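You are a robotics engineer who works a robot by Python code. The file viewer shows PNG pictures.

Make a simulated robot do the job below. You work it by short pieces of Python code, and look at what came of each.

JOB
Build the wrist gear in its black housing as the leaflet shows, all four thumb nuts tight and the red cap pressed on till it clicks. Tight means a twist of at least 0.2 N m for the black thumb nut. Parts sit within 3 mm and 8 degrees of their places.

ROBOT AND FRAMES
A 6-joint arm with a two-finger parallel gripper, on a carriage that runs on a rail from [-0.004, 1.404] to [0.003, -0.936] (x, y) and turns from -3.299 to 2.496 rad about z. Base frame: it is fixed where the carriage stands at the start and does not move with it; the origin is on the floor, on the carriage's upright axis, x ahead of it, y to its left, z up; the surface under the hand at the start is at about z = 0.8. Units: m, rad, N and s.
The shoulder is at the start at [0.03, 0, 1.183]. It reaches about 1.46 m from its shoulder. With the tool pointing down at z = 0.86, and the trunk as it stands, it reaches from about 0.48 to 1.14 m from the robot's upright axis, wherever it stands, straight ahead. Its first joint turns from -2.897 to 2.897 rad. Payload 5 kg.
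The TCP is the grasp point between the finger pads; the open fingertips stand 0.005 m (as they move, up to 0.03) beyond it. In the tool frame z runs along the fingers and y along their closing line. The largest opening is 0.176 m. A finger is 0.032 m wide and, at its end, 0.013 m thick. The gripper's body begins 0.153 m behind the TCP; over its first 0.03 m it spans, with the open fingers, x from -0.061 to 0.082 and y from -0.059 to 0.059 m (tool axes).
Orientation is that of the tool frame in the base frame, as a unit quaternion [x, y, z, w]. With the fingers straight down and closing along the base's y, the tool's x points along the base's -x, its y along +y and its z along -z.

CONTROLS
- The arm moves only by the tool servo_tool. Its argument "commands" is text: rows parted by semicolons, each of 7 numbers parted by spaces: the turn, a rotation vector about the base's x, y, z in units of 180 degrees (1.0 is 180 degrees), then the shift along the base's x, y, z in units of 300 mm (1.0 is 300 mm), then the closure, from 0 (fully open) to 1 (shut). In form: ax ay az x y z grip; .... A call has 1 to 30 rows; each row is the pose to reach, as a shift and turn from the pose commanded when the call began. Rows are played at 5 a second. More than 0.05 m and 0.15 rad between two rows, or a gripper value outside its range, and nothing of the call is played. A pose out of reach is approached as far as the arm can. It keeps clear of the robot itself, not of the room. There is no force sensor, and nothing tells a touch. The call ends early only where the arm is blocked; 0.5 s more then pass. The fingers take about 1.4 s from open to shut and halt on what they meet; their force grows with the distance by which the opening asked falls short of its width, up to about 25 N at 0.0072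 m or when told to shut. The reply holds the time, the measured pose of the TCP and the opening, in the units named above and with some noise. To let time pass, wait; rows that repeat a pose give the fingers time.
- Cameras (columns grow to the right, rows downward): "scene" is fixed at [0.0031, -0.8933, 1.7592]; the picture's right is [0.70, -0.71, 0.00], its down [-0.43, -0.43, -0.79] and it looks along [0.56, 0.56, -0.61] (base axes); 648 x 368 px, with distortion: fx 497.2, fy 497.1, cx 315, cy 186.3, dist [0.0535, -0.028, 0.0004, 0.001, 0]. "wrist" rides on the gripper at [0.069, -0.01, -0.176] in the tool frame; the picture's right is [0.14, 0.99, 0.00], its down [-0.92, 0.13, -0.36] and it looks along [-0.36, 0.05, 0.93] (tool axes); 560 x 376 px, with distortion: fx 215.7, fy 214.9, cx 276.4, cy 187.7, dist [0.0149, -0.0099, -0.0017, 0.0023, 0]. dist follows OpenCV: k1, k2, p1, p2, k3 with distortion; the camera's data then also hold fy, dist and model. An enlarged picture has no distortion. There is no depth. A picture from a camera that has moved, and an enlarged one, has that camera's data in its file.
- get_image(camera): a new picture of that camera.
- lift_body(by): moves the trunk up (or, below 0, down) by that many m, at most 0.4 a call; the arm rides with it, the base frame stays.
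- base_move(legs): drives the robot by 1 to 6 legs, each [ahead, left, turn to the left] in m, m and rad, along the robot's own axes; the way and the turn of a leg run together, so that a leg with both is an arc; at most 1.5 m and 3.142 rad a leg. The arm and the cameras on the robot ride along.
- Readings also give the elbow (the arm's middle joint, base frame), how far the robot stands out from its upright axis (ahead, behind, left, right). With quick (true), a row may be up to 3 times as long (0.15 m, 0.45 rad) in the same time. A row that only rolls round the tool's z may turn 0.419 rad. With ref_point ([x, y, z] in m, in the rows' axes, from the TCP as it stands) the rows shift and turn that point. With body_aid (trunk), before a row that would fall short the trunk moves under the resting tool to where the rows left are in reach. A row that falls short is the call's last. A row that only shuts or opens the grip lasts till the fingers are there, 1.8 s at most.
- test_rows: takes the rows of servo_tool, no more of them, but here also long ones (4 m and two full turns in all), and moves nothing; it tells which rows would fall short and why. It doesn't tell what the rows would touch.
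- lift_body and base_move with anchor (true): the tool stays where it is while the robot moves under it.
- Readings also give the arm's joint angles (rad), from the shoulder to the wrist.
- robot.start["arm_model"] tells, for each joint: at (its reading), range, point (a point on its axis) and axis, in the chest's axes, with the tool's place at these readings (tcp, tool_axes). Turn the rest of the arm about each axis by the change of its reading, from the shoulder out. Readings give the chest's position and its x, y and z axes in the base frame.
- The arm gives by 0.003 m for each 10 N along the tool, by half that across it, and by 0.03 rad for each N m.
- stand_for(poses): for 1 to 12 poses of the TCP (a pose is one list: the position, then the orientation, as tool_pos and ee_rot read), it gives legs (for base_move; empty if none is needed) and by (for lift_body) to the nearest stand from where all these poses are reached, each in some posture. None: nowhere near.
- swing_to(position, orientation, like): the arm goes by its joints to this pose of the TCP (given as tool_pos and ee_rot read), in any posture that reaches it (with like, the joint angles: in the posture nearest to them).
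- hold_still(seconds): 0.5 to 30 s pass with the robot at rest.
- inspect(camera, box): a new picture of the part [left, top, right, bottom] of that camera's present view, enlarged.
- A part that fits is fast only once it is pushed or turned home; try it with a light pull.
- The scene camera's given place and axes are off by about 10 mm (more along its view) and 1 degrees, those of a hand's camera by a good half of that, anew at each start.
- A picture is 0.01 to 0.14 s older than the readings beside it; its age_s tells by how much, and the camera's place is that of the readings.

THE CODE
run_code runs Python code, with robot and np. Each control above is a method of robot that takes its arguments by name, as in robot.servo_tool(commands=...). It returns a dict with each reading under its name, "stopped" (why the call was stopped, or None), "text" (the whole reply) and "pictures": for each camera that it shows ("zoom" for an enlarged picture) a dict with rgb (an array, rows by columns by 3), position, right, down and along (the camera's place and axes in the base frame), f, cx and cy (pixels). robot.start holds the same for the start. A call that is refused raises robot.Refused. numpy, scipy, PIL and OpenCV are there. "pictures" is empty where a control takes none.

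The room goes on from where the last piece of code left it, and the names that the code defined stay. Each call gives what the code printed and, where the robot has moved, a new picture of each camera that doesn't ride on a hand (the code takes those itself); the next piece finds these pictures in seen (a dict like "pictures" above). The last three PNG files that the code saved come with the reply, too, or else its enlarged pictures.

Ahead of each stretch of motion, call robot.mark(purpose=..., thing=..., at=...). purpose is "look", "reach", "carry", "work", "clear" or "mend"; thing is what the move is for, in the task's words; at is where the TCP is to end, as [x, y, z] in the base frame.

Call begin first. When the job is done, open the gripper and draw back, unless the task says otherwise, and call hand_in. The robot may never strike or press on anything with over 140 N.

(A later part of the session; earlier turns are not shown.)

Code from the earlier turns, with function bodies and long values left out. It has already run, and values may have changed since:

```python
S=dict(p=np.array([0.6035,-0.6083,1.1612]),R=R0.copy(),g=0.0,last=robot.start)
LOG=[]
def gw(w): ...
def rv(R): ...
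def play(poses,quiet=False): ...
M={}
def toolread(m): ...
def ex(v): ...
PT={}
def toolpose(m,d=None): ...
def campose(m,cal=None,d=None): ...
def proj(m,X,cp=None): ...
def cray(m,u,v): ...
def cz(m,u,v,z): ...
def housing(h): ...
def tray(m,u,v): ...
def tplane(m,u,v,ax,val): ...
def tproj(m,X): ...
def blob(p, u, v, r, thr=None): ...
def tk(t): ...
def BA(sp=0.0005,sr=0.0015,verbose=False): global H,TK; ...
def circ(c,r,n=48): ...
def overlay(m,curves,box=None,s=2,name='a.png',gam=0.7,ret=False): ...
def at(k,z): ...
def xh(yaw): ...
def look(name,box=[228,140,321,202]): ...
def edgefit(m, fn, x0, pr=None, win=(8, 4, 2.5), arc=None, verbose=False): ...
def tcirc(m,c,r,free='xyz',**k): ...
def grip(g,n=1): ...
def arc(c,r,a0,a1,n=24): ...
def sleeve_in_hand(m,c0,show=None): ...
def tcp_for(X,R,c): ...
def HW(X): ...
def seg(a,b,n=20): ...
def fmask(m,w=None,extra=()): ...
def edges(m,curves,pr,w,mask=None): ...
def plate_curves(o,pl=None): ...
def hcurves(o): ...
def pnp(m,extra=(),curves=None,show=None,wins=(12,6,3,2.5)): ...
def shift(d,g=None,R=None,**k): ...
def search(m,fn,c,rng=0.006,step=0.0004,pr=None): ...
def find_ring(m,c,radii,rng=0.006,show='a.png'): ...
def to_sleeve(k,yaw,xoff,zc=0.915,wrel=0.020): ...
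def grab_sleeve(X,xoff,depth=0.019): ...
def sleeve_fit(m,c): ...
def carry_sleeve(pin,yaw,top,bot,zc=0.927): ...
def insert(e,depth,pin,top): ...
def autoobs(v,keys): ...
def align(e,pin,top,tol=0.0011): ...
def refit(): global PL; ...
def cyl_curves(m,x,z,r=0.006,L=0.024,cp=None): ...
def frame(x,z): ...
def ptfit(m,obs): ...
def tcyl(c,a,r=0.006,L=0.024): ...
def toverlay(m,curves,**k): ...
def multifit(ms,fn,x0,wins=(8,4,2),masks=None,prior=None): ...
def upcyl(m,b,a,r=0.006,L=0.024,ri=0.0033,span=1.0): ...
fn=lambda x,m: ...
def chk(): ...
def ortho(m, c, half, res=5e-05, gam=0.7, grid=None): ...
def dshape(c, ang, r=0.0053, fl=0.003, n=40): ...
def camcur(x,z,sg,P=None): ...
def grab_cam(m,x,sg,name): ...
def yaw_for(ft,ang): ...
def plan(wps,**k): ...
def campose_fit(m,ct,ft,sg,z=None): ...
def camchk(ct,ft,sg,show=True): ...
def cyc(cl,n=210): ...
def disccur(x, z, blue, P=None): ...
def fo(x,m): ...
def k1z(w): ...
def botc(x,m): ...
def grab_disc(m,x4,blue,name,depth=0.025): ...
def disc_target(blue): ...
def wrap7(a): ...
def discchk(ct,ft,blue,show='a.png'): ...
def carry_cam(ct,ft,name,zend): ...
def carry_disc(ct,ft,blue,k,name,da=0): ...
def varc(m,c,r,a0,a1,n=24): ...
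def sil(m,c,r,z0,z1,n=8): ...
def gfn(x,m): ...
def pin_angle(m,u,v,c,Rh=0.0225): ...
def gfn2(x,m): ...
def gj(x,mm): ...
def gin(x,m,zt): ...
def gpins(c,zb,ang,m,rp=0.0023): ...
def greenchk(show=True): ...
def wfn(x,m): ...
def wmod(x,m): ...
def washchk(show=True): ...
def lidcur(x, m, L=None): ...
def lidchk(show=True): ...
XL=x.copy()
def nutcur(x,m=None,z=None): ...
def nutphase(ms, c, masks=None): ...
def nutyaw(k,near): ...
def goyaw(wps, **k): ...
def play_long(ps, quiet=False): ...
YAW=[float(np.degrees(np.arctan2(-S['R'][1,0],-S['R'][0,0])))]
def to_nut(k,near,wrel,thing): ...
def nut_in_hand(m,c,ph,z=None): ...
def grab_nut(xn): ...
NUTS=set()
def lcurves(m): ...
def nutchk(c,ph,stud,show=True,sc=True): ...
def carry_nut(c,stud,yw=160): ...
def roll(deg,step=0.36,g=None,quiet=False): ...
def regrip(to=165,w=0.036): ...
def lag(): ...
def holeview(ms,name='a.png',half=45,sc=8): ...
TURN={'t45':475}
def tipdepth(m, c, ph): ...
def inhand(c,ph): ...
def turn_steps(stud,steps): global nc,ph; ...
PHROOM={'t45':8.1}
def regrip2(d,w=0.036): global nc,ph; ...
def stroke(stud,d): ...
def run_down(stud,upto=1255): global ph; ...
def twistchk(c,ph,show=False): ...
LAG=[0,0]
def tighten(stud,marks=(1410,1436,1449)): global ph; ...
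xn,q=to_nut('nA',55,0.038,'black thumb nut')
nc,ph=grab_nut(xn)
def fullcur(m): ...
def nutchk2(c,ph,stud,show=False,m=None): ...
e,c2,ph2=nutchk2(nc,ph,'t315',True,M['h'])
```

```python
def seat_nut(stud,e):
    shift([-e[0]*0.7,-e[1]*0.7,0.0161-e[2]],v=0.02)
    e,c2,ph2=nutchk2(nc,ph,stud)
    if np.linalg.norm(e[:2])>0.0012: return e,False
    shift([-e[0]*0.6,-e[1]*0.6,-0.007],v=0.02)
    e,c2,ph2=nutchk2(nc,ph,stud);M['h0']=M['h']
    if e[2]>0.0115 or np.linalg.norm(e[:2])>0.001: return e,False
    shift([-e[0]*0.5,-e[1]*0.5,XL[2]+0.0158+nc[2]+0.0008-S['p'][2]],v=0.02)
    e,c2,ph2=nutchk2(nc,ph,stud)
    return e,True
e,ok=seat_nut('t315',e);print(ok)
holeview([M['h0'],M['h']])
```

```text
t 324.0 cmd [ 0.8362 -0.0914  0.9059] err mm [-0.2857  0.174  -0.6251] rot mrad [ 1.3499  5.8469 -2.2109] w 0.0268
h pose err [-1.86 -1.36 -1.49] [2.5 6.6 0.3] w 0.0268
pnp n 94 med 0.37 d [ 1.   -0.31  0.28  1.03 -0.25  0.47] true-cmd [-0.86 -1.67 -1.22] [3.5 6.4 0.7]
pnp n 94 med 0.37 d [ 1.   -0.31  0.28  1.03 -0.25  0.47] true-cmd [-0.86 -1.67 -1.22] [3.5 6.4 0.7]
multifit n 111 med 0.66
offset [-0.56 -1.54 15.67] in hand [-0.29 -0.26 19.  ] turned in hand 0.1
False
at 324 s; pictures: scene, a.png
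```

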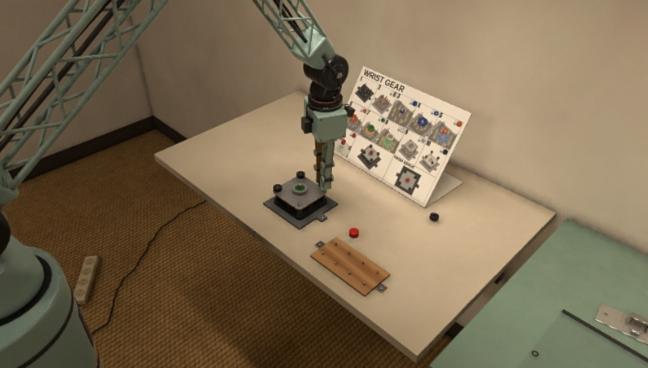

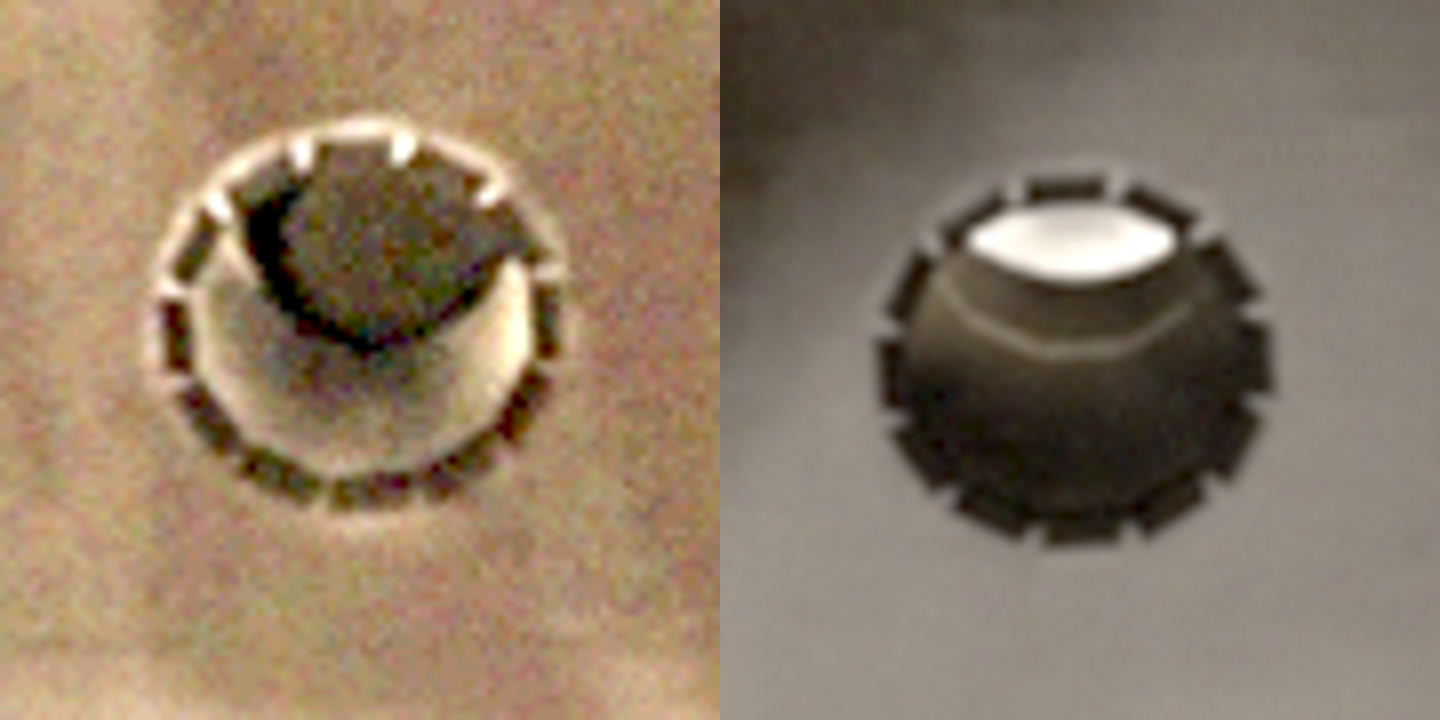

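```python
shift([0.0003,0.0004,-0.0007],v=0.02)
e,c2,ph2=nutchk2(nc,ph,'t315')
def seat_nut2(stud,e):
    shift([-e[0]*0.3,-e[1]*0.3,-0.006],v=0.02)
    e,c2,ph2=nutchk2(nc,ph,stud);M['h0']=M['h']
    if e[2]>0.0115 or np.linalg.norm(e[:2])>0.001: return e,False
    shift([-e[0]*0.5,-e[1]*0.5,XL[2]+0.0158+nc[2]+0.0008-S['p'][2]],v=0.02)
    e,c2,ph2=nutchk2(nc,ph,stud)
    return e,True
if np.linalg.norm(e[:2])<0.001: e,ok=seat_nut2('t315',e);print(ok)
holeview([M['h0'],M['h']])
```

```text
t 324.4 cmd [ 0.8365 -0.091   0.9052] err mm [-1.0857  1.574  -1.1251] rot mrad [-1.0491  4.3479 -2.2109] w 0.0268
h pose err [-1.93  0.19 -1.12] [1.4 5.2 1.1] w 0.0268
pnp n 95 med 0.25 d [ 0.95 -0.76 -0.07  0.65 -0.16  0.23] true-cmd [-0.98 -0.56 -1.18] [2.  5.1 1.4]
pnp n 95 med 0.25 d [ 0.95 -0.76 -0.07  0.65 -0.16  0.23] true-cmd [-0.98 -0.56 -1.18] [2.  5.1 1.4]
multifit n 110 med 0.62
offset [-0.36 -0.09 15.01] in hand [-0.28 -0.25 19.  ] turned in hand -0.0
t 325.4 cmd [ 0.8366 -0.0909  0.8992] err mm [ 0.5075  0.4478 -0.1251] rot mrad [-0.5991  6.2969 -2.2109] w 0.0268
h pose err [-0.01 -0.58  0.02] [ 0.7  6.  -1.5] w 0.0268
pnp n 91 med 0.52 d [ 0.05  0.1   0.12  1.48 -0.11  1.1 ] true-cmd [ 0.04 -0.48  0.14] [ 2.1  5.9 -0.4]
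pnp n 91 med 0.52 d [ 0.05  0.1   0.12  1.48 -0.11  1.1 ] true-cmd [ 0.04 -0.48  0.14] [ 2.1  5.9 -0.4]
multifit n 110 med 0.60
offset [ 0.76  0.02 10.33] in hand [-0.27 -0.25 19.  ] turned in hand 0.0
t 326.7 cmd [ 0.8362 -0.091   0.8898] err mm [-0.5132  0.6592  3.5591] rot mrad [-0.45   -1.949  -2.2109] w 0.0268
h pose err [-0.45  0.32  3.65] [-2.1  0.2  0.3] w 0.0268
pnp n 91 med 0.29 d [ 0.1  -0.64 -0.49  1.07 -0.21  0.88] true-cmd [-0.35 -0.32  3.16] [-1.  -0.   1.1]
pnp n 91 med 0.29 d [ 0.1  -0.64 -0.49  1.07 -0.21  0.88] true-cmd [-0.35 -0.32  3.16] [-1.  -0.   1.1]
multifit n 110 med 0.61
offset [0.16 0.03 3.96] in hand [-0.24 -0.2  19.  ] turned in hand 0.3
True
at 327 s; pictures: scene, a.png
```

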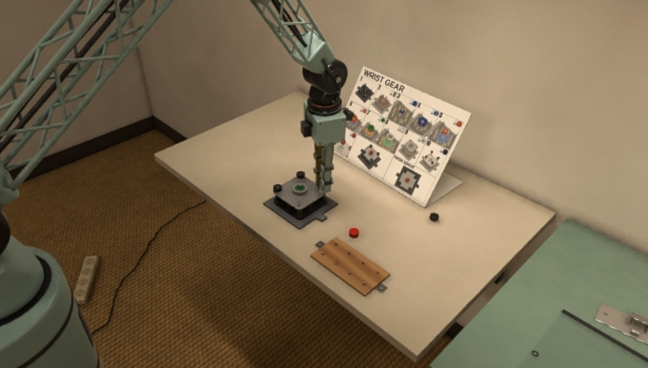

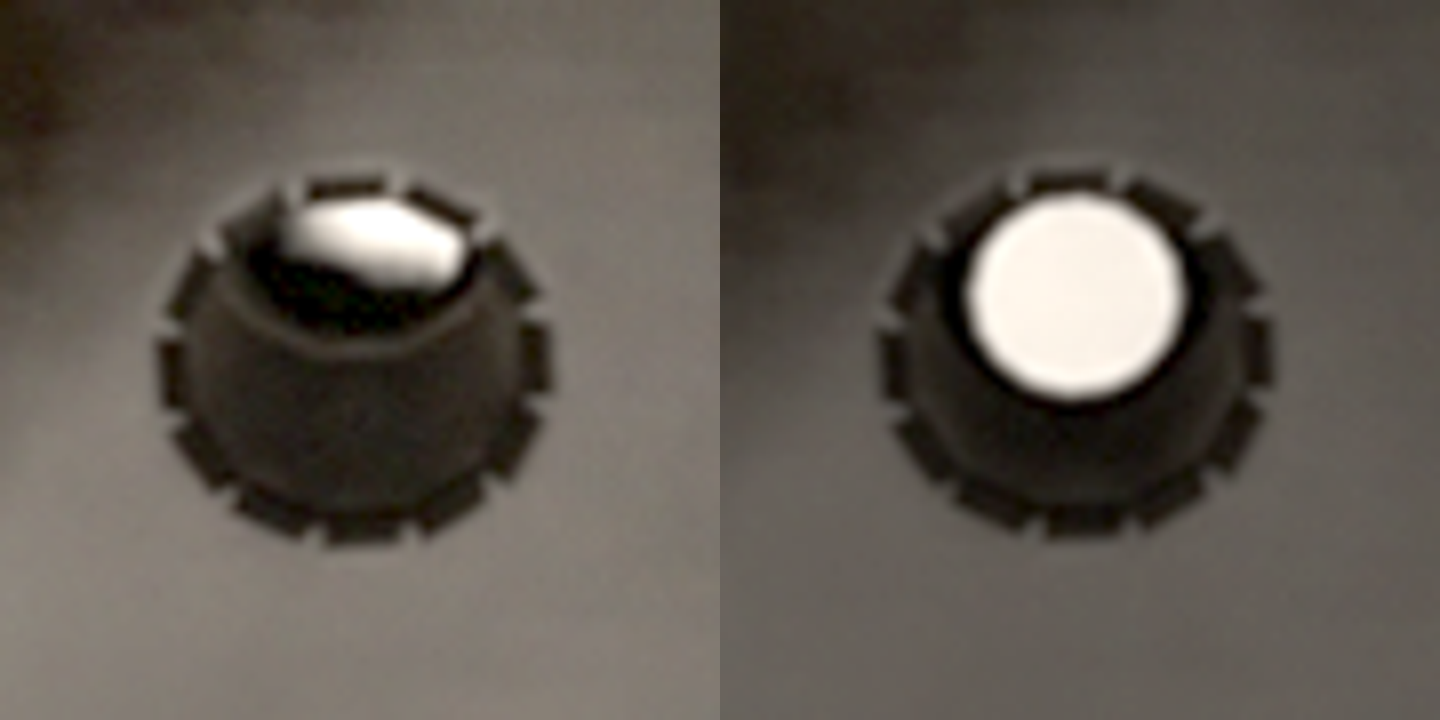

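```python
def run_down(stud,YC,upto=1260):
    global ph
    NUTS.add(stud);TURN[stud]=0;robot.mark(purpose='work',thing='black thumb nut',at=S['p'].tolist())
    w=LOG[-1][5];first=True;ims=[]
    while TURN[stud]<upto-45:
        if not first:
            off=(np.degrees(ph)-4.2+7.5)%15-7.5
            d=315-off if w<0.0256 else 300-off
            if YAW[0]+d>YC+164: d-=45
            w=regrip2(d);nc[2]=max(nc[2],0)+0.0008
        stroke(stud,min(YAW[0]-(YC-160),upto-TURN[stud]))
        c2,ph2,lg=inhand(nc,ph);sl=np.degrees(ph2-ph);print('== total %.0f slip %.1f lag %.1f'%(TURN[stud],sl,lg));ph=ph2;ims.append(M['g'])
        if first: nc[2]-=0.0018
        first=False
        if abs(sl)>3 or lg>8: break
    holeview(ims,half=35,sc=6);return w
ph=ph2
w=run_down('t315',-6.4)
```

```text
t 331.3 cmd [ 0.8362 -0.091   0.8898] err mm [0.5868 1.1592 2.2591] rot mrad [ 2.4602 -3.736  -4.7835] w 0.0268
g pose err [-0.86  0.5   1.79] [ 4.1 -1.4 -1.7] w 0.0268
multifit n 112 med 0.61
== total 320 slip 1.0 lag -1.7
t 336.8 cmd [ 0.8362 -0.091   0.8898] err mm [-1.4132  0.9592 -0.7409] rot mrad [-3.7187  1.4696  3.5614] w 0.0269
g pose err [-1.59  0.73  0.  ] [-2.6  0.4  6.3] w 0.0269
multifit n 89 med 0.31
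regrip w 0.0269 phase 19.7 (expected 19.2) [-0.23 -0.13 17.2 ]
t 341.1 cmd [ 0.8362 -0.091   0.8898] err mm [-0.8132  0.5592 -1.5409] rot mrad [ 1.9867  0.2369 -6.7707] w 0.0269
g pose err [-2.33  0.17 -0.54] [ 3.5  2.4 -5.6] w 0.0269
multifit n 66 med 0.35
== total 624 slip -0.9 lag -5.6
t 346.7 cmd [ 0.8362 -0.091   0.8898] err mm [-0.8132  0.0592  0.7591] rot mrad [-3.6821  1.5649  4.472 ] w 0.0255
g pose err [-0.77  1.51  0.92] [-3.5  3.4  3.9] w 0.0255
multifit n 89 med 0.51
regrip w 0.0255 phase 19.1 (expected 19.2) [ 0.46 -0.25 18.  ]
t 351.2 cmd [ 0.8362 -0.091   0.8898] err mm [-1.0132  1.1592 -0.9409] rot mrad [ 3.9719  0.4736 -0.8104] w 0.0255
g pose err [-1.09 -0.36 -0.81] [ 2.7 -0.4  0.1] w 0.0255
multifit n 98 med 0.70
== total 924 slip -0.3 lag 0.1
t 357.4 cmd [ 0.8362 -0.091   0.8898] err mm [-1.3132 -0.1408 -1.0409] rot mrad [0.5341 1.9268 0.4508] w 0.0251
g pose err [-1.38  0.55  0.12] [1.7 1.3 3.6] w 0.0251
multifit n 90 med 0.54
regrip w 0.0251 phase 5.0 (expected 4.2) [ 0.78 -0.25 18.79]
t 362.0 cmd [ 0.8362 -0.091   0.8898] err mm [-1.5132  0.3592 -0.2409] rot mrad [ 1.513   4.2107 -8.7583] w 0.0251
g pose err [-2.27  0.9   1.47] [ 1.   7.6 -6.7] w 0.0251
multifit n 81 med 0.77
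== total 1239 slip 0.6 lag -6.7
at 362 s; pictures: scene, a.png
```

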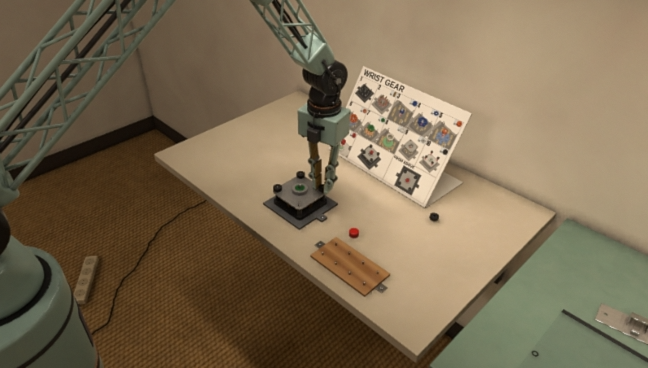

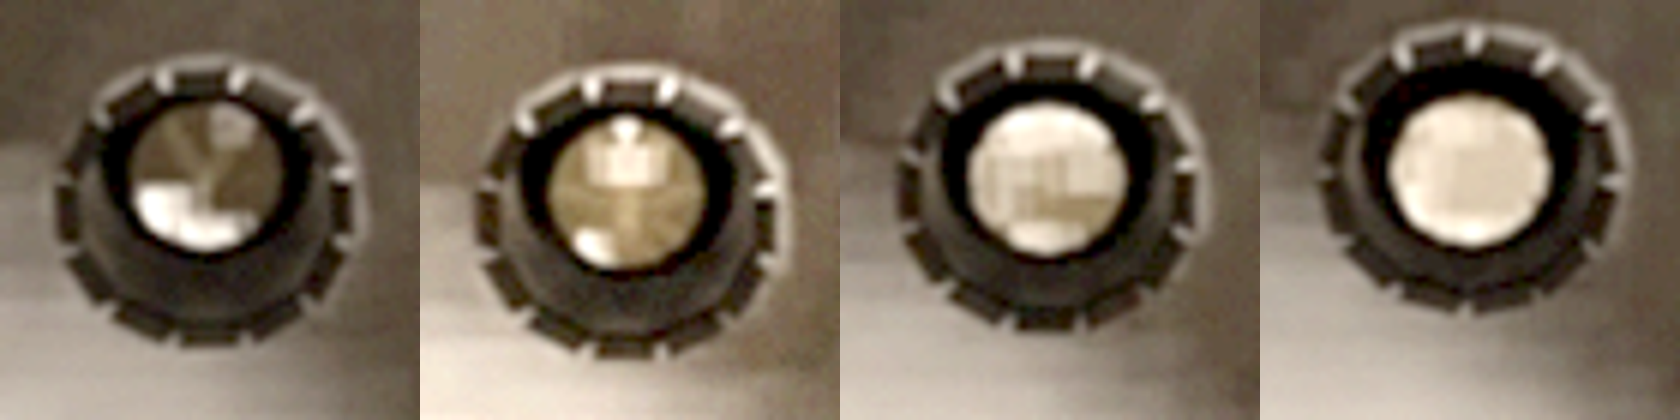

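```python
def twistchk(c,ph,show=False):
    m=look('h',[130,85,420,300]);cur=fullcur(m);p,R=pnp(m,extra=[circ(c+[0,0,h],0.015) for h in (0,0.016)],curves=cur)
    c2,ph2,x=nut_in_hand(m,c,ph);f=R@np.array([np.cos(ph2),np.sin(ph2),0]);a=np.degrees(np.arctan2(f[1],f[0]))%30
    lg=rv(R@m['cR'].T)[2]*1e3;LAG[0]=(lg+lag()[0])/2;LAG[1]=a
    print('== yaw %.0f'%YAW[0],'true lag %.1f read %.1f'%(lg,lag()[0]),'nut phase in hand %.1f in room %.1f'%(np.degrees(ph2)%30,a),(c2*1e3).round(2),'w',m['w'])
    if show: overlay(m,cur+nutcur(x),None,1,'a.png')
    return ph2
def final_stroke(stud):
    global ph
    off=(np.degrees(ph)-4.2+7.5)%15-7.5
    regrip2(270-off);nc[2]=0.0202
    stroke(stud,1445-TURN[stud]);p2=twistchk(nc,ph);sl=np.degrees(p2-ph);ph=p2;print('slip %.1f'%sl)
    if LAG[0]<7 and abs(sl)<2:
        stroke(stud,1471-TURN[stud]);p2=twistchk(nc,ph);sl=np.degrees(p2-ph);ph=p2;print('slip %.1f'%sl)
    holeview([M['g'],M['h']])
final_stroke('t315')
```

```text
t 367.4 cmd [ 0.8362 -0.091   0.8898] err mm [-0.8132  1.4592 -1.5409] rot mrad [-2.8125 -0.3005  2.4721] w 0.0248
g pose err [-1.16  1.    0.29] [-0.8 -2.   3.5] w 0.0248
multifit n 79 med 0.38
regrip w 0.0248 phase 2.9 (expected 4.2) [ 0.03 -0.26 19.6 ]
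t 370.7 cmd [ 0.8362 -0.091   0.8898] err mm [-0.8132  1.8592 -2.0409] rot mrad [1.569  1.2398 2.3038] w 0.0248
h pose err [-1.15  0.31 -1.37] [3.7 1.7 5.2] w 0.0248
pnp n 239 med 0.61 d [ 0.7  -0.91  0.88 -0.09  2.55  0.21] true-cmd [-0.45 -0.6  -0.49] [3.7 4.3 5.5]
multifit n 90 med 0.41
== yaw -103 true lag 5.5 read 2.3 nut phase in hand 3.7 in room 13.3 [-0.17 -0.16 20.2 ] w 0.0248
slip 0.8
t 371.7 cmd [ 0.8362 -0.091   0.8898] err mm [-0.7132  1.5592 -2.0409] rot mrad [3.617  1.711  7.7938] w 0.025
h pose err [ 0.49 -1.07 -0.74] [ 4.8  1.7 10.3] w 0.025
pnp n 309 med 0.46 d [-0.9   0.32  1.09 -0.83  0.85 -0.68] true-cmd [-0.41 -0.76  0.35] [4.  2.6 9.6]
multifit n 93 med 0.39
== yaw -129 true lag 9.6 read 7.8 nut phase in hand 2.8 in room 18.4 [ 0.01 -0.11 20.2 ] w 0.025
slip -0.9
at 372 s; pictures: scene, a.png
```

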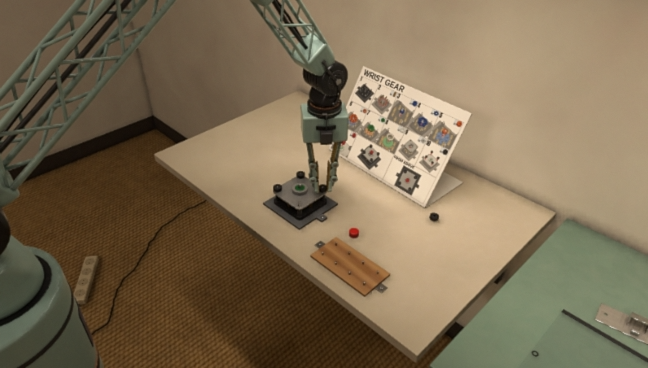

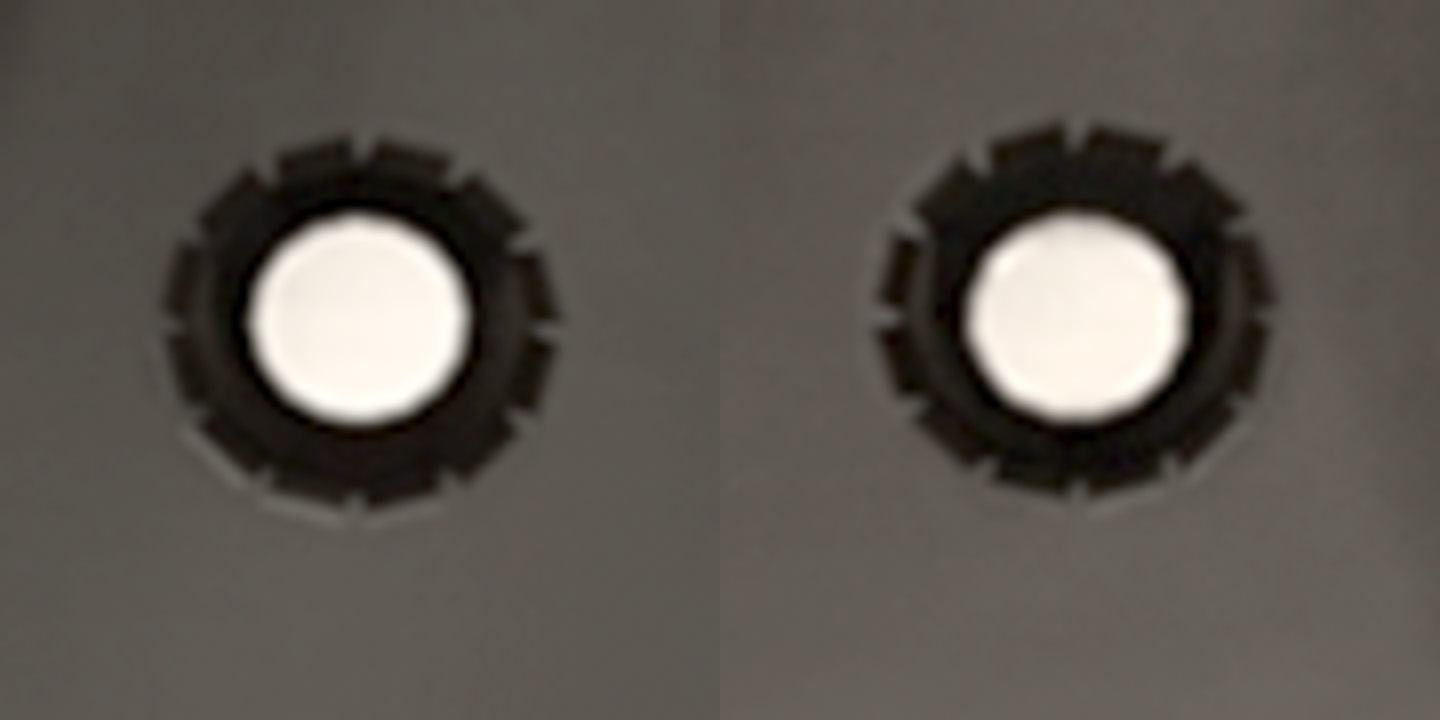

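```python
stroke('t315',8);ph=twistchk(nc,ph);holeview([M['h']])
```

```text
t 372.3 cmd [ 0.8362 -0.091   0.8898] err mm [-1.2132 -0.3408 -0.1409] rot mrad [0.409  4.4527 9.5014] w 0.0258
h pose err [-1.78 -0.49 -1.66] [2.  5.8 9.3] w 0.0258
pnp n 346 med 0.79 d [ 0.67 -0.54  0.95 -0.51  0.02 -0.04] true-cmd [-1.11 -1.03 -0.71] [1.5 5.8 9.3]
multifit n 97 med 0.56
== yaw -137 true lag 9.3 read 9.5 nut phase in hand 29.0 in room 14.2 [ 0.63 -0.07 20.2 ] w 0.0258
at 372 s; pictures: scene, a.png
```

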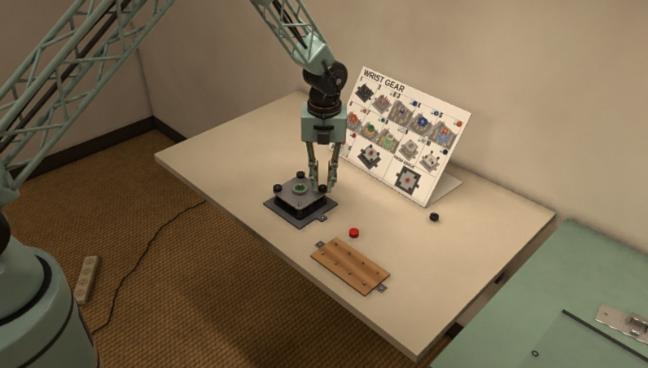

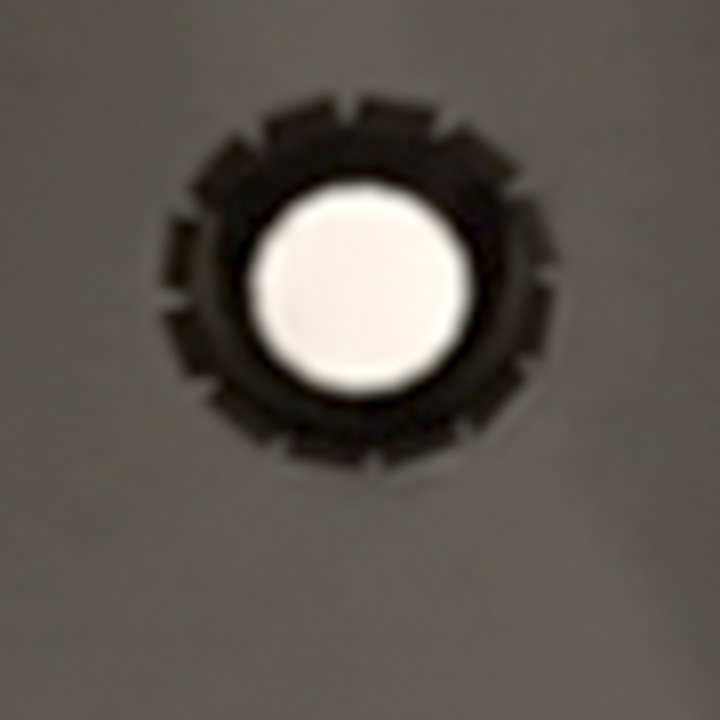

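```python
l0=LAG[0];robot.mark(purpose='clear',thing='black thumb nut',at=[S['p'][0],S['p'][1],0.92])
play([(S['p'],S['R'],gw(0.038))]);ph=twistchk(nc,ph,False);print('spring-back %.1f mrad'%(l0-LAG[0]));PHROOM['t315']=LAG[1]
xn,q=to_nut('nB',30,None,'black thumb nut');print(YAW,LOG[-1][7])
```

```text
t 373.0 cmd [ 0.8362 -0.091   0.8898] err mm [-1.7132 -0.4408 -0.7409] rot mrad [ 1.8635  0.7272 -3.1308] w 0.0381
h pose err [-1.53 -1.95  1.05] [ 3.   0.6 -0.9] w 0.0381
pnp n 326 med 0.85 d [ 1.19 -0.1  -0.37 -0.26 -0.17 -1.18] true-cmd [-0.34 -2.05  0.68] [ 2.7  0.4 -2. ]
multifit n 155 med 0.48
== yaw -137 true lag -2.0 read -3.1 nut phase in hand 28.2 in room 14.3 [ 1.13 -1.48 20.21] w 0.0381
spring-back 12.0 mrad
t 378.4 cmd [ 1.0182 -0.362   0.8586] err mm [-0.1285 -0.4426 -1.7037] rot mrad [1.9665 0.366  0.1258] w 0.0419
gn pose err [ 1.61  0.28 -0.79] [ 3.1 -1.3  2.3] w 0.0419
multifit n 149 med 0.71
[ 1.0182 -0.3613  0.1081] [0.0214 0.6444] 0.10709544317324907 3.5315199948636486
[np.float64(21.08426347391439)] [0.351, 1.194, 0.0, 0.887, 0.002, 1.065, -0.721]
at 378 s; pictures: scene, a.png
```

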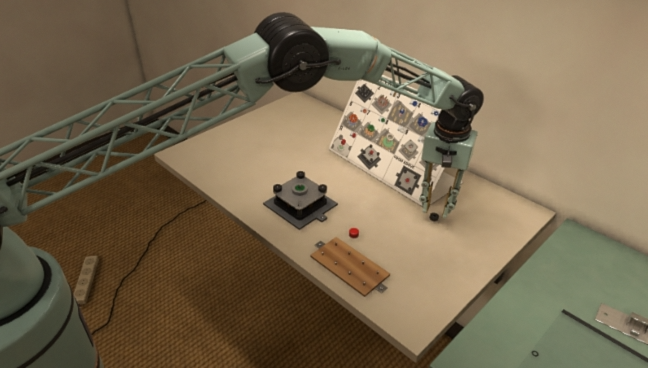

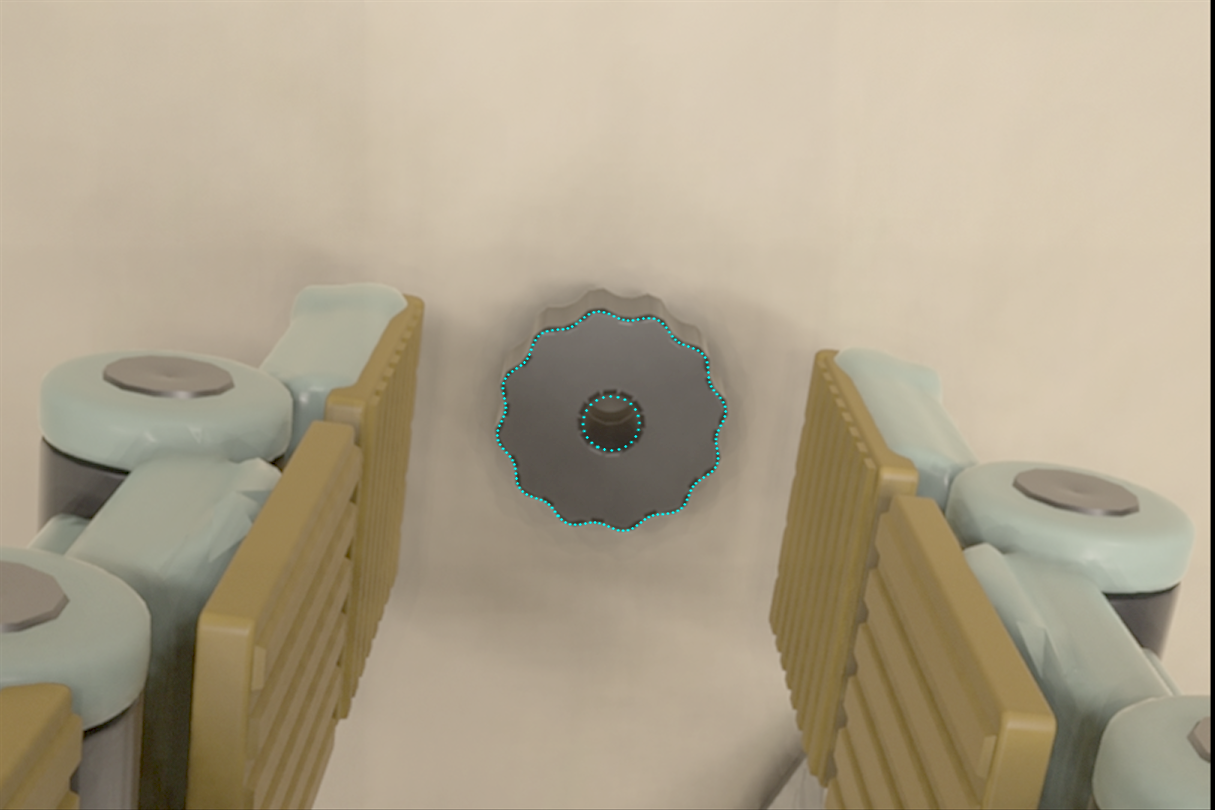

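```python
nc,ph=grab_nut(xn)
print('w',LOG[-1][5])
carry_nut(nc,'t225',yw=153)
e,c2,ph2=nutchk2(nc,ph,'t225',True);print(LOG[-1][7]);M['cap1']=M['h']
```

```text
t 379.7 cmd [ 1.0166 -0.3617  0.8354] err mm [-2.1137 -0.8477  0.5036] rot mrad [0.     0.     0.1258] w 0.0364
g pose err [ 0.81 -0.69  0.65] [ 1.1 -1.4  0.6] w 0.0364
multifit n 153 med 0.63
before closing [-1.08 -0.47 19.45]
t 380.1 cmd [ 1.0174 -0.3613  0.8354] err mm [-1.4234  1.7395  0.2021] rot mrad [0.     0.     0.1258] w 0.0364
t 380.9 cmd [ 1.0174 -0.3613  0.8354] err mm [-1.5234  1.6395  0.2021] rot mrad [0.     0.     0.1258] w 0.0254
g pose err [ 0.46 -0.59  1.05] [ 0.4 -0.1  1. ] w 0.0254
multifit n 107 med 0.73
in hand [-0.24 -0.25 19.45] 15.52052375908437
w 0.0254
t 385.8 cmd [ 0.7415 -0.0914  0.9087] err mm [-0.3307  1.1666 -0.1506] rot mrad [-0.9342 -3.8913  0.6937] w 0.0254
h pose err [-0.62 -0.61  0.08] [ 1.5 -0.4  2.4] w 0.0254
pnp n 340 med 0.68 d [ 0.57 -0.38 -0.1   1.18 -0.33 -0.79] true-cmd [-0.05 -0.99 -0.02] [ 2.7 -0.7  1.6]
pnp n 340 med 0.68 d [ 0.57 -0.38 -0.1   1.18 -0.33 -0.79] true-cmd [-0.05 -0.99 -0.02] [ 2.7 -0.7  1.6]
multifit n 103 med 0.68
offset [-0.8  -0.42 19.14] in hand [-0.2  -0.25 19.45] turned in hand -0.6
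[0.127, 0.723, 0.0, 1.948, 0.0, 0.469, -2.8]
at 386 s; pictures: scene, c.png, a.png
```

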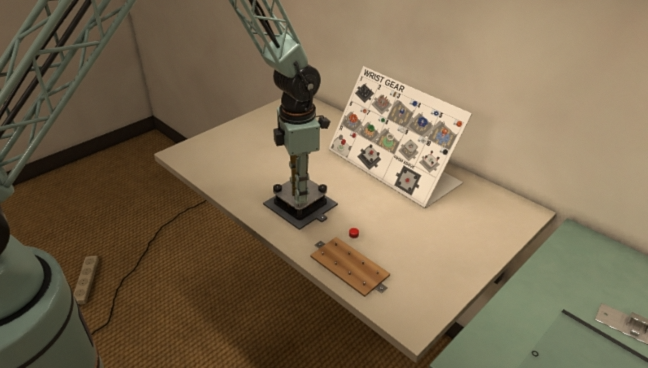

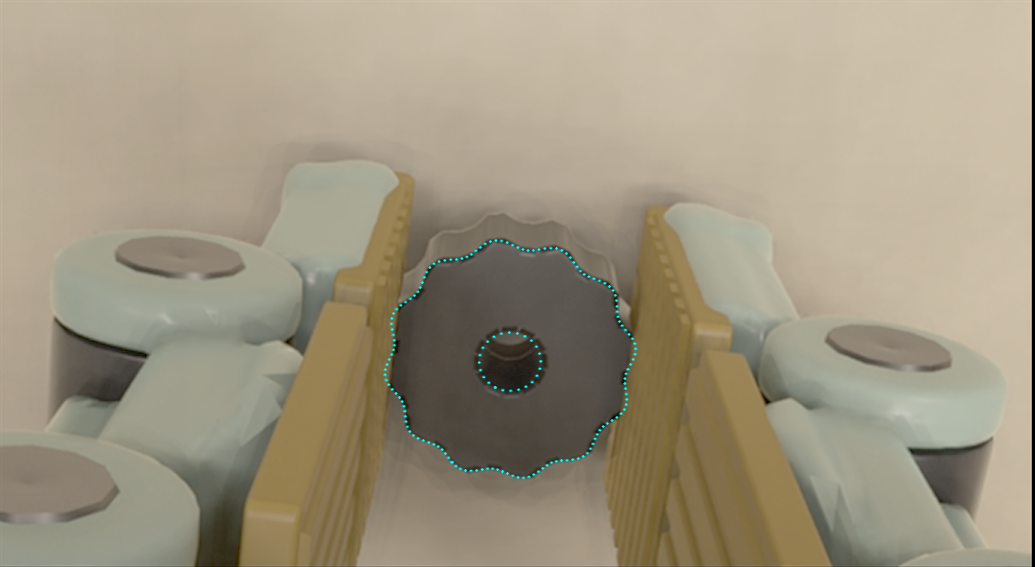

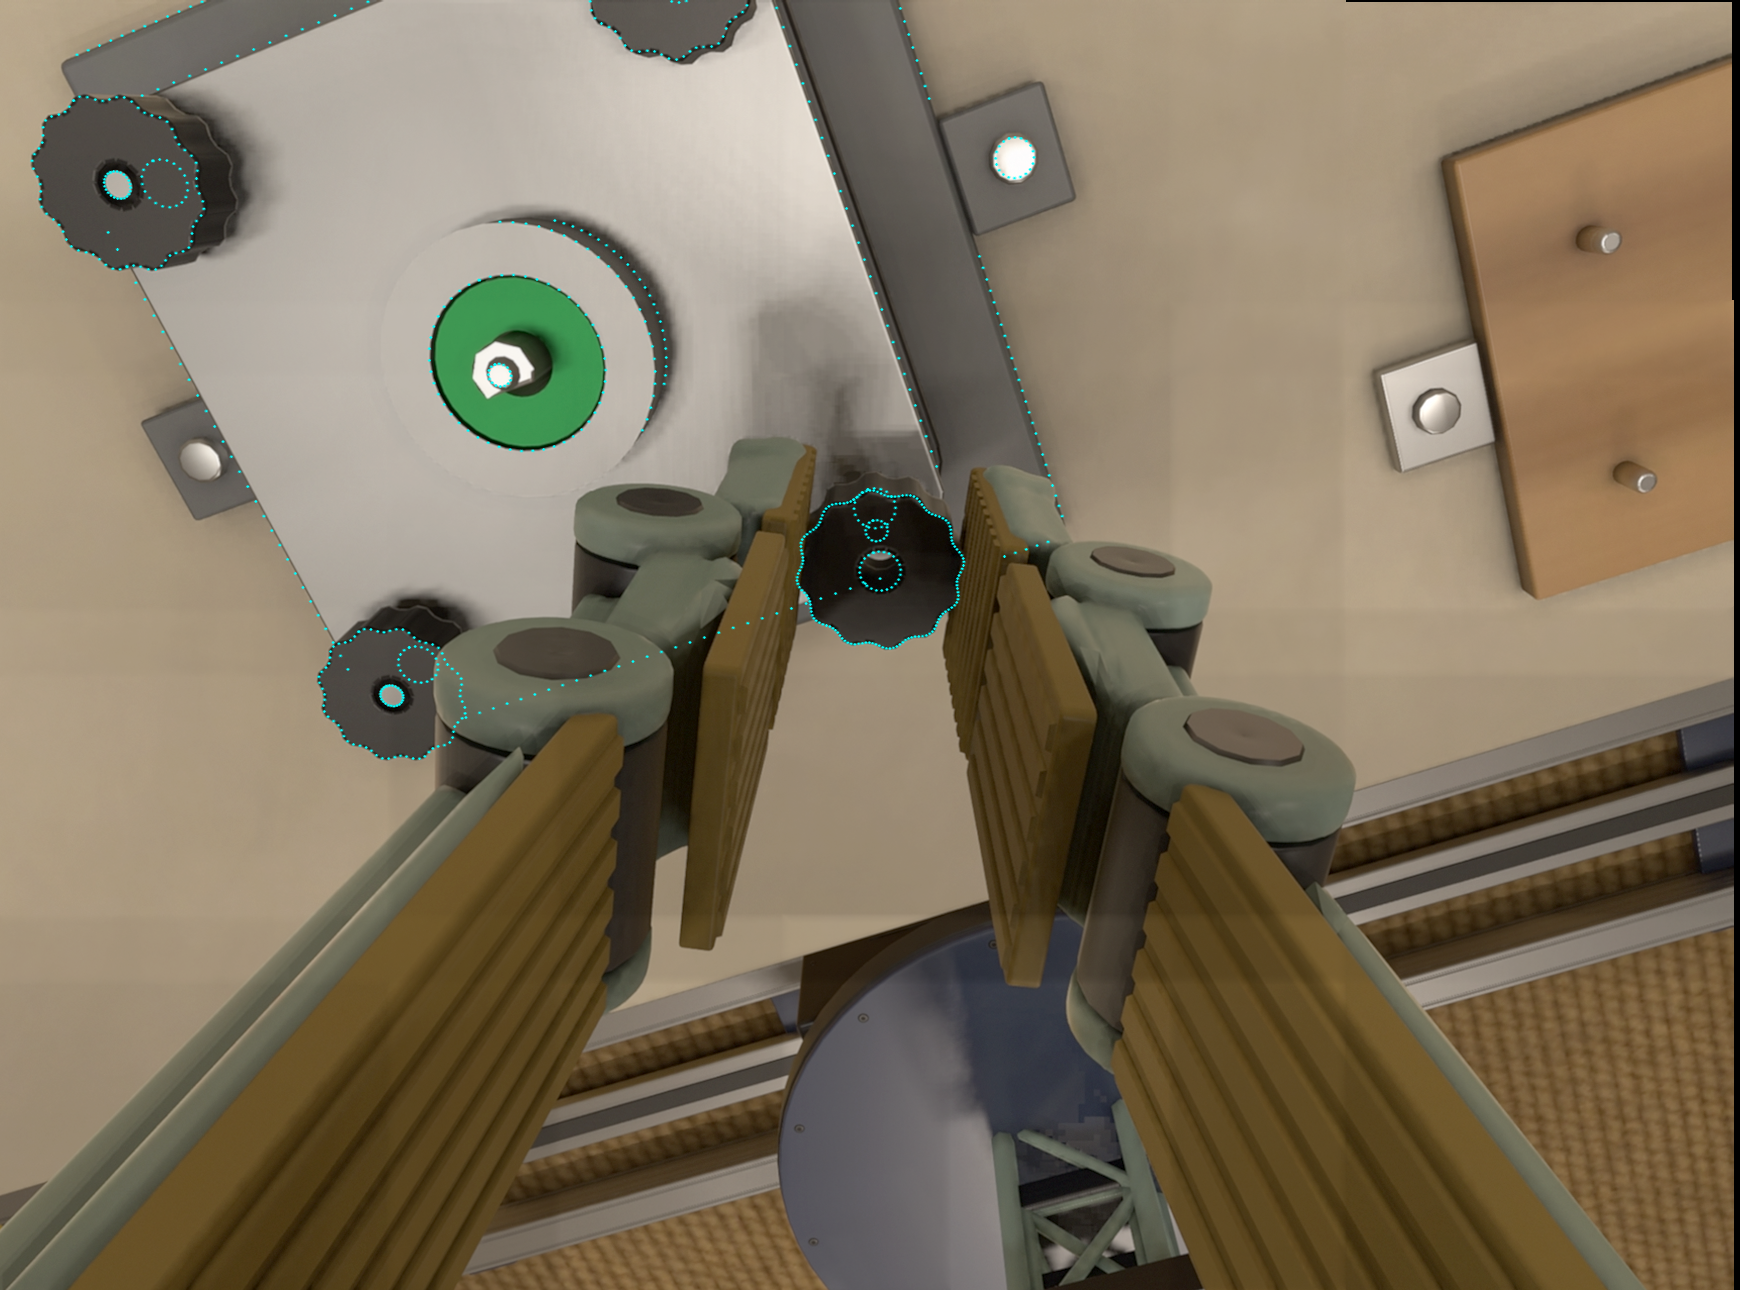

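```python
shift([0.0003,0.0004,0.0158-e[2]],v=0.02)
e,c2,ph2=nutchk2(nc,ph,'t225');ok=False
if np.linalg.norm(e[:2])<0.001: e,ok=seat_nut2('t225',e);print(ok)
holeview([M['h0'],M['h']])
```

```text
t 386.4 cmd [ 0.7418 -0.091   0.9053] err mm [ 0.2693 -0.6334  0.2914] rot mrad [-0.467  -1.9452 -1.2516] w 0.0254
h pose err [-0.63 -0.69  1.14] [ 0.7 -1.4  1.4] w 0.0254
pnp n 332 med 0.69 d [ 0.42 -0.68 -0.67  1.2  -0.07 -0.73] true-cmd [-0.21 -1.37  0.47] [ 1.9 -1.4  0.7]
pnp n 332 med 0.69 d [ 0.42 -0.68 -0.67  1.2  -0.07 -0.73] true-cmd [-0.21 -1.37  0.47] [ 1.9 -1.4  0.7]
multifit n 105 med 0.65
offset [-0.7  -0.43 16.29] in hand [-0.25 -0.22 19.45] turned in hand -0.4
t 387.3 cmd [ 0.742  -0.0908  0.8993] err mm [-0.9406  0.2371  0.1914] rot mrad [-0.467  -1.9452 -1.2516] w 0.0253
h pose err [-0.49 -0.82  0.69] [ 0.4 -0.6  2.2] w 0.0253
pnp n 316 med 0.84 d [ 0.26  0.06  0.41 -0.06 -0.15 -0.75] true-cmd [-0.24 -0.77  1.1 ] [ 0.3 -0.7  1.4]
pnp n 316 med 0.84 d [ 0.26  0.06  0.41 -0.06 -0.15 -0.75] true-cmd [-0.24 -0.77  1.1 ] [ 0.3 -0.7  1.4]
multifit n 102 med 0.69
offset [-0.39  0.18 10.91] in hand [-0.09 -0.22 19.45] turned in hand -0.2
t 388.5 cmd [ 0.7422 -0.0909  0.8903] err mm [-0.6349  0.9284  2.4096] rot mrad [-0.934  -3.8904 -1.2516] w 0.0253
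h pose err [-0.19  0.25  3.79] [0.4 0.7 1.2] w 0.0253
pnp n 298 med 0.96 d [ 0.24 -1.19 -0.32  0.99  0.17 -0.68] true-cmd [ 0.04 -0.94  3.47] [1.4 0.9 0.5]
pnp n 298 med 0.96 d [ 0.24 -1.19 -0.32  0.99  0.17 -0.68] true-cmd [ 0.04 -0.94  3.47] [1.4 0.9 0.5]
multifit n 95 med 0.51
offset [ 0.01 -0.13  4.27] in hand [-0.08 -0.14 19.45] turned in hand 1.6
True
at 389 s; pictures: scene, a.png
```

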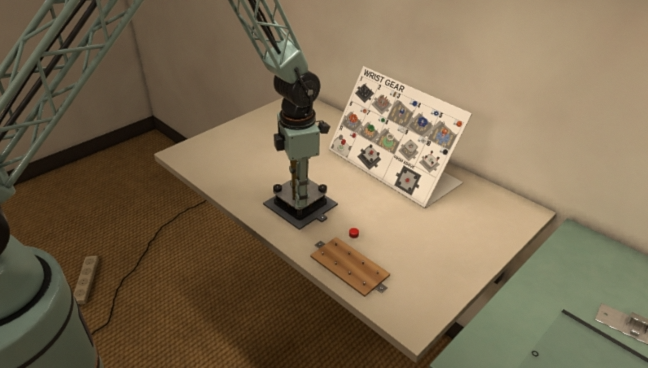

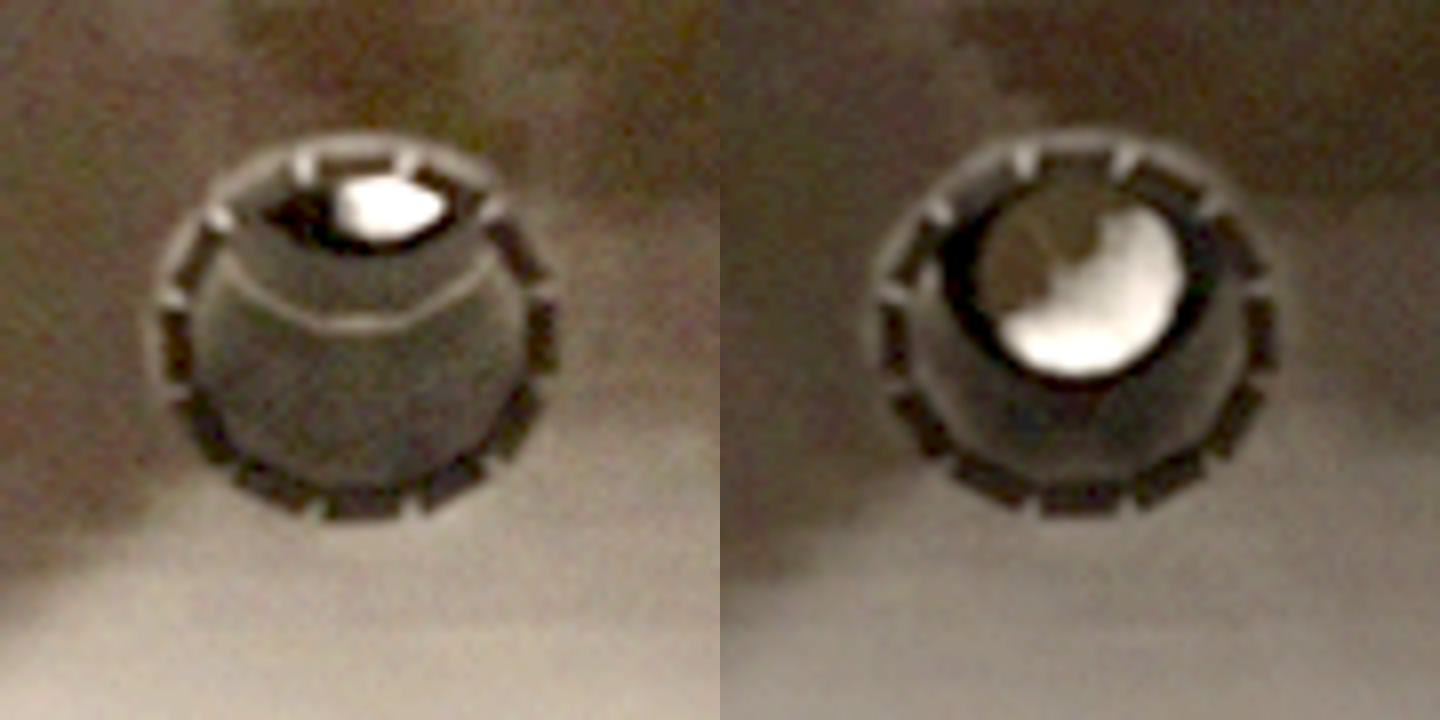

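```python
ph=ph2
w=run_down('t225',-7.2)
```

```text
t 393.1 cmd [ 0.7422 -0.0909  0.8903] err mm [0.0651 1.3284 1.4096] rot mrad [ 0.4457 -3.9739  1.0035] w 0.0253
g pose err [-1.26 -1.24  1.95] [ 1.4 -3.7  0.8] w 0.0253
multifit n 90 med 0.41
== total 320 slip 3.4 lag 0.8
at 393 s; pictures: scene, a.png
```

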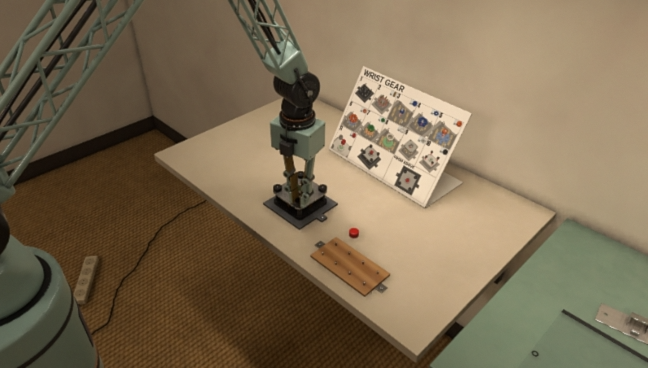

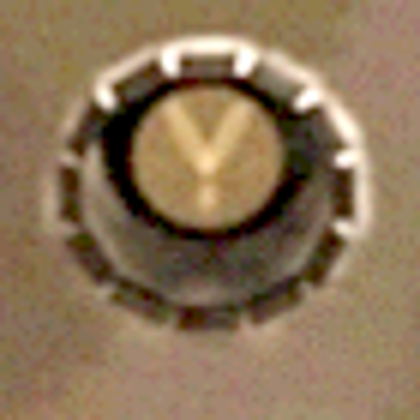

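```python
def run_on(stud,YC,upto=1260):
    global ph
    w=LOG[-1][5];ims=[]
    while TURN[stud]<upto-45:
        off=(np.degrees(ph)-4.2+7.5)%15-7.5
        d=315-off if w<0.0258 else 300-off
        if YAW[0]+d>YC+164: d-=45
        w=regrip2(d);nc[2]=nc[2]+0.0008
        stroke(stud,min(YAW[0]-(YC-160),upto-TURN[stud]))
        c2,ph2,lg=inhand(nc,ph);sl=np.degrees(ph2-ph);print('== total %.0f slip %.1f lag %.1f'%(TURN[stud],sl,lg));ph=ph2;ims.append(M['g'])
        if sl<-3 or lg>8: break
    holeview(ims,half=35,sc=6);return w
TURN['t225']+=5;print(nc)
w=run_on('t225',-7.2,1275)
```

```text
[-0.0002 -0.0002  0.0176]
t 399.3 cmd [ 0.7422 -0.0909  0.8903] err mm [ 0.4651  0.4284 -0.6904] rot mrad [-5.7746  1.6259  2.2038] w 0.025
g pose err [-1.05  0.86 -0.24] [-2.2  2.9  3.6] w 0.025
multifit n 82 med 0.31
regrip w 0.025 phase 4.0 (expected 4.2) [-0.01 -0.1  17.65]
t 404.5 cmd [ 0.7422 -0.0909  0.8903] err mm [-0.7349  0.4284 -0.2904] rot mrad [ 1.9876  0.2229 -4.959 ] w 0.025
g pose err [-1.08 -0.9  -1.65] [ 1.5  2.3 -5.5] w 0.025
multifit n 72 med 0.30
== total 641 slip -0.4 lag -5.5
t 411.3 cmd [ 0.7422 -0.0909  0.8903] err mm [-0.2349  1.0284 -1.0904] rot mrad [-1.3804  2.4697  0.3538] w 0.0251
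g pose err [-1.27  0.23 -1.34] [1.8 1.1 0.4] w 0.0251
multifit n 81 med 0.30
regrip w 0.0251 phase 19.3 (expected 19.2) [-0.05 -0.12 18.45]
t 416.5 cmd [ 0.7422 -0.0909  0.8903] err mm [-1.0349 -0.3716 -2.1904] rot mrad [ 4.4201 -3.5286 -0.9836] w 0.0248
g pose err [-0.93  0.07 -1.41] [ 1.6 -1.6  1.2] w 0.0248
multifit n 76 med 0.41
== total 957 slip -0.7 lag 1.2
t 423.3 cmd [ 0.7422 -0.0909  0.8903] err mm [-0.3349  0.0284  0.0096] rot mrad [-1.9239  0.5456  5.9436] w 0.0251
g pose err [-0.62  1.1   0.35] [-0.4  1.9  5.2] w 0.0251
multifit n 89 med 0.47
regrip w 0.0251 phase 5.0 (expected 4.2) [ 0.49 -0.11 19.25]
t 428.0 cmd [ 0.7422 -0.0909  0.8903] err mm [-1.1349  1.4284 -0.5904] rot mrad [-5.9622 -0.6688 -2.9711] w 0.0251
g pose err [-1.19 -1.31 -0.66] [-3.7  1.6 -2.6] w 0.0251
multifit n 83 med 0.42
== total 1272 slip 0.2 lag -2.6
at 428 s; pictures: scene, a.png
```

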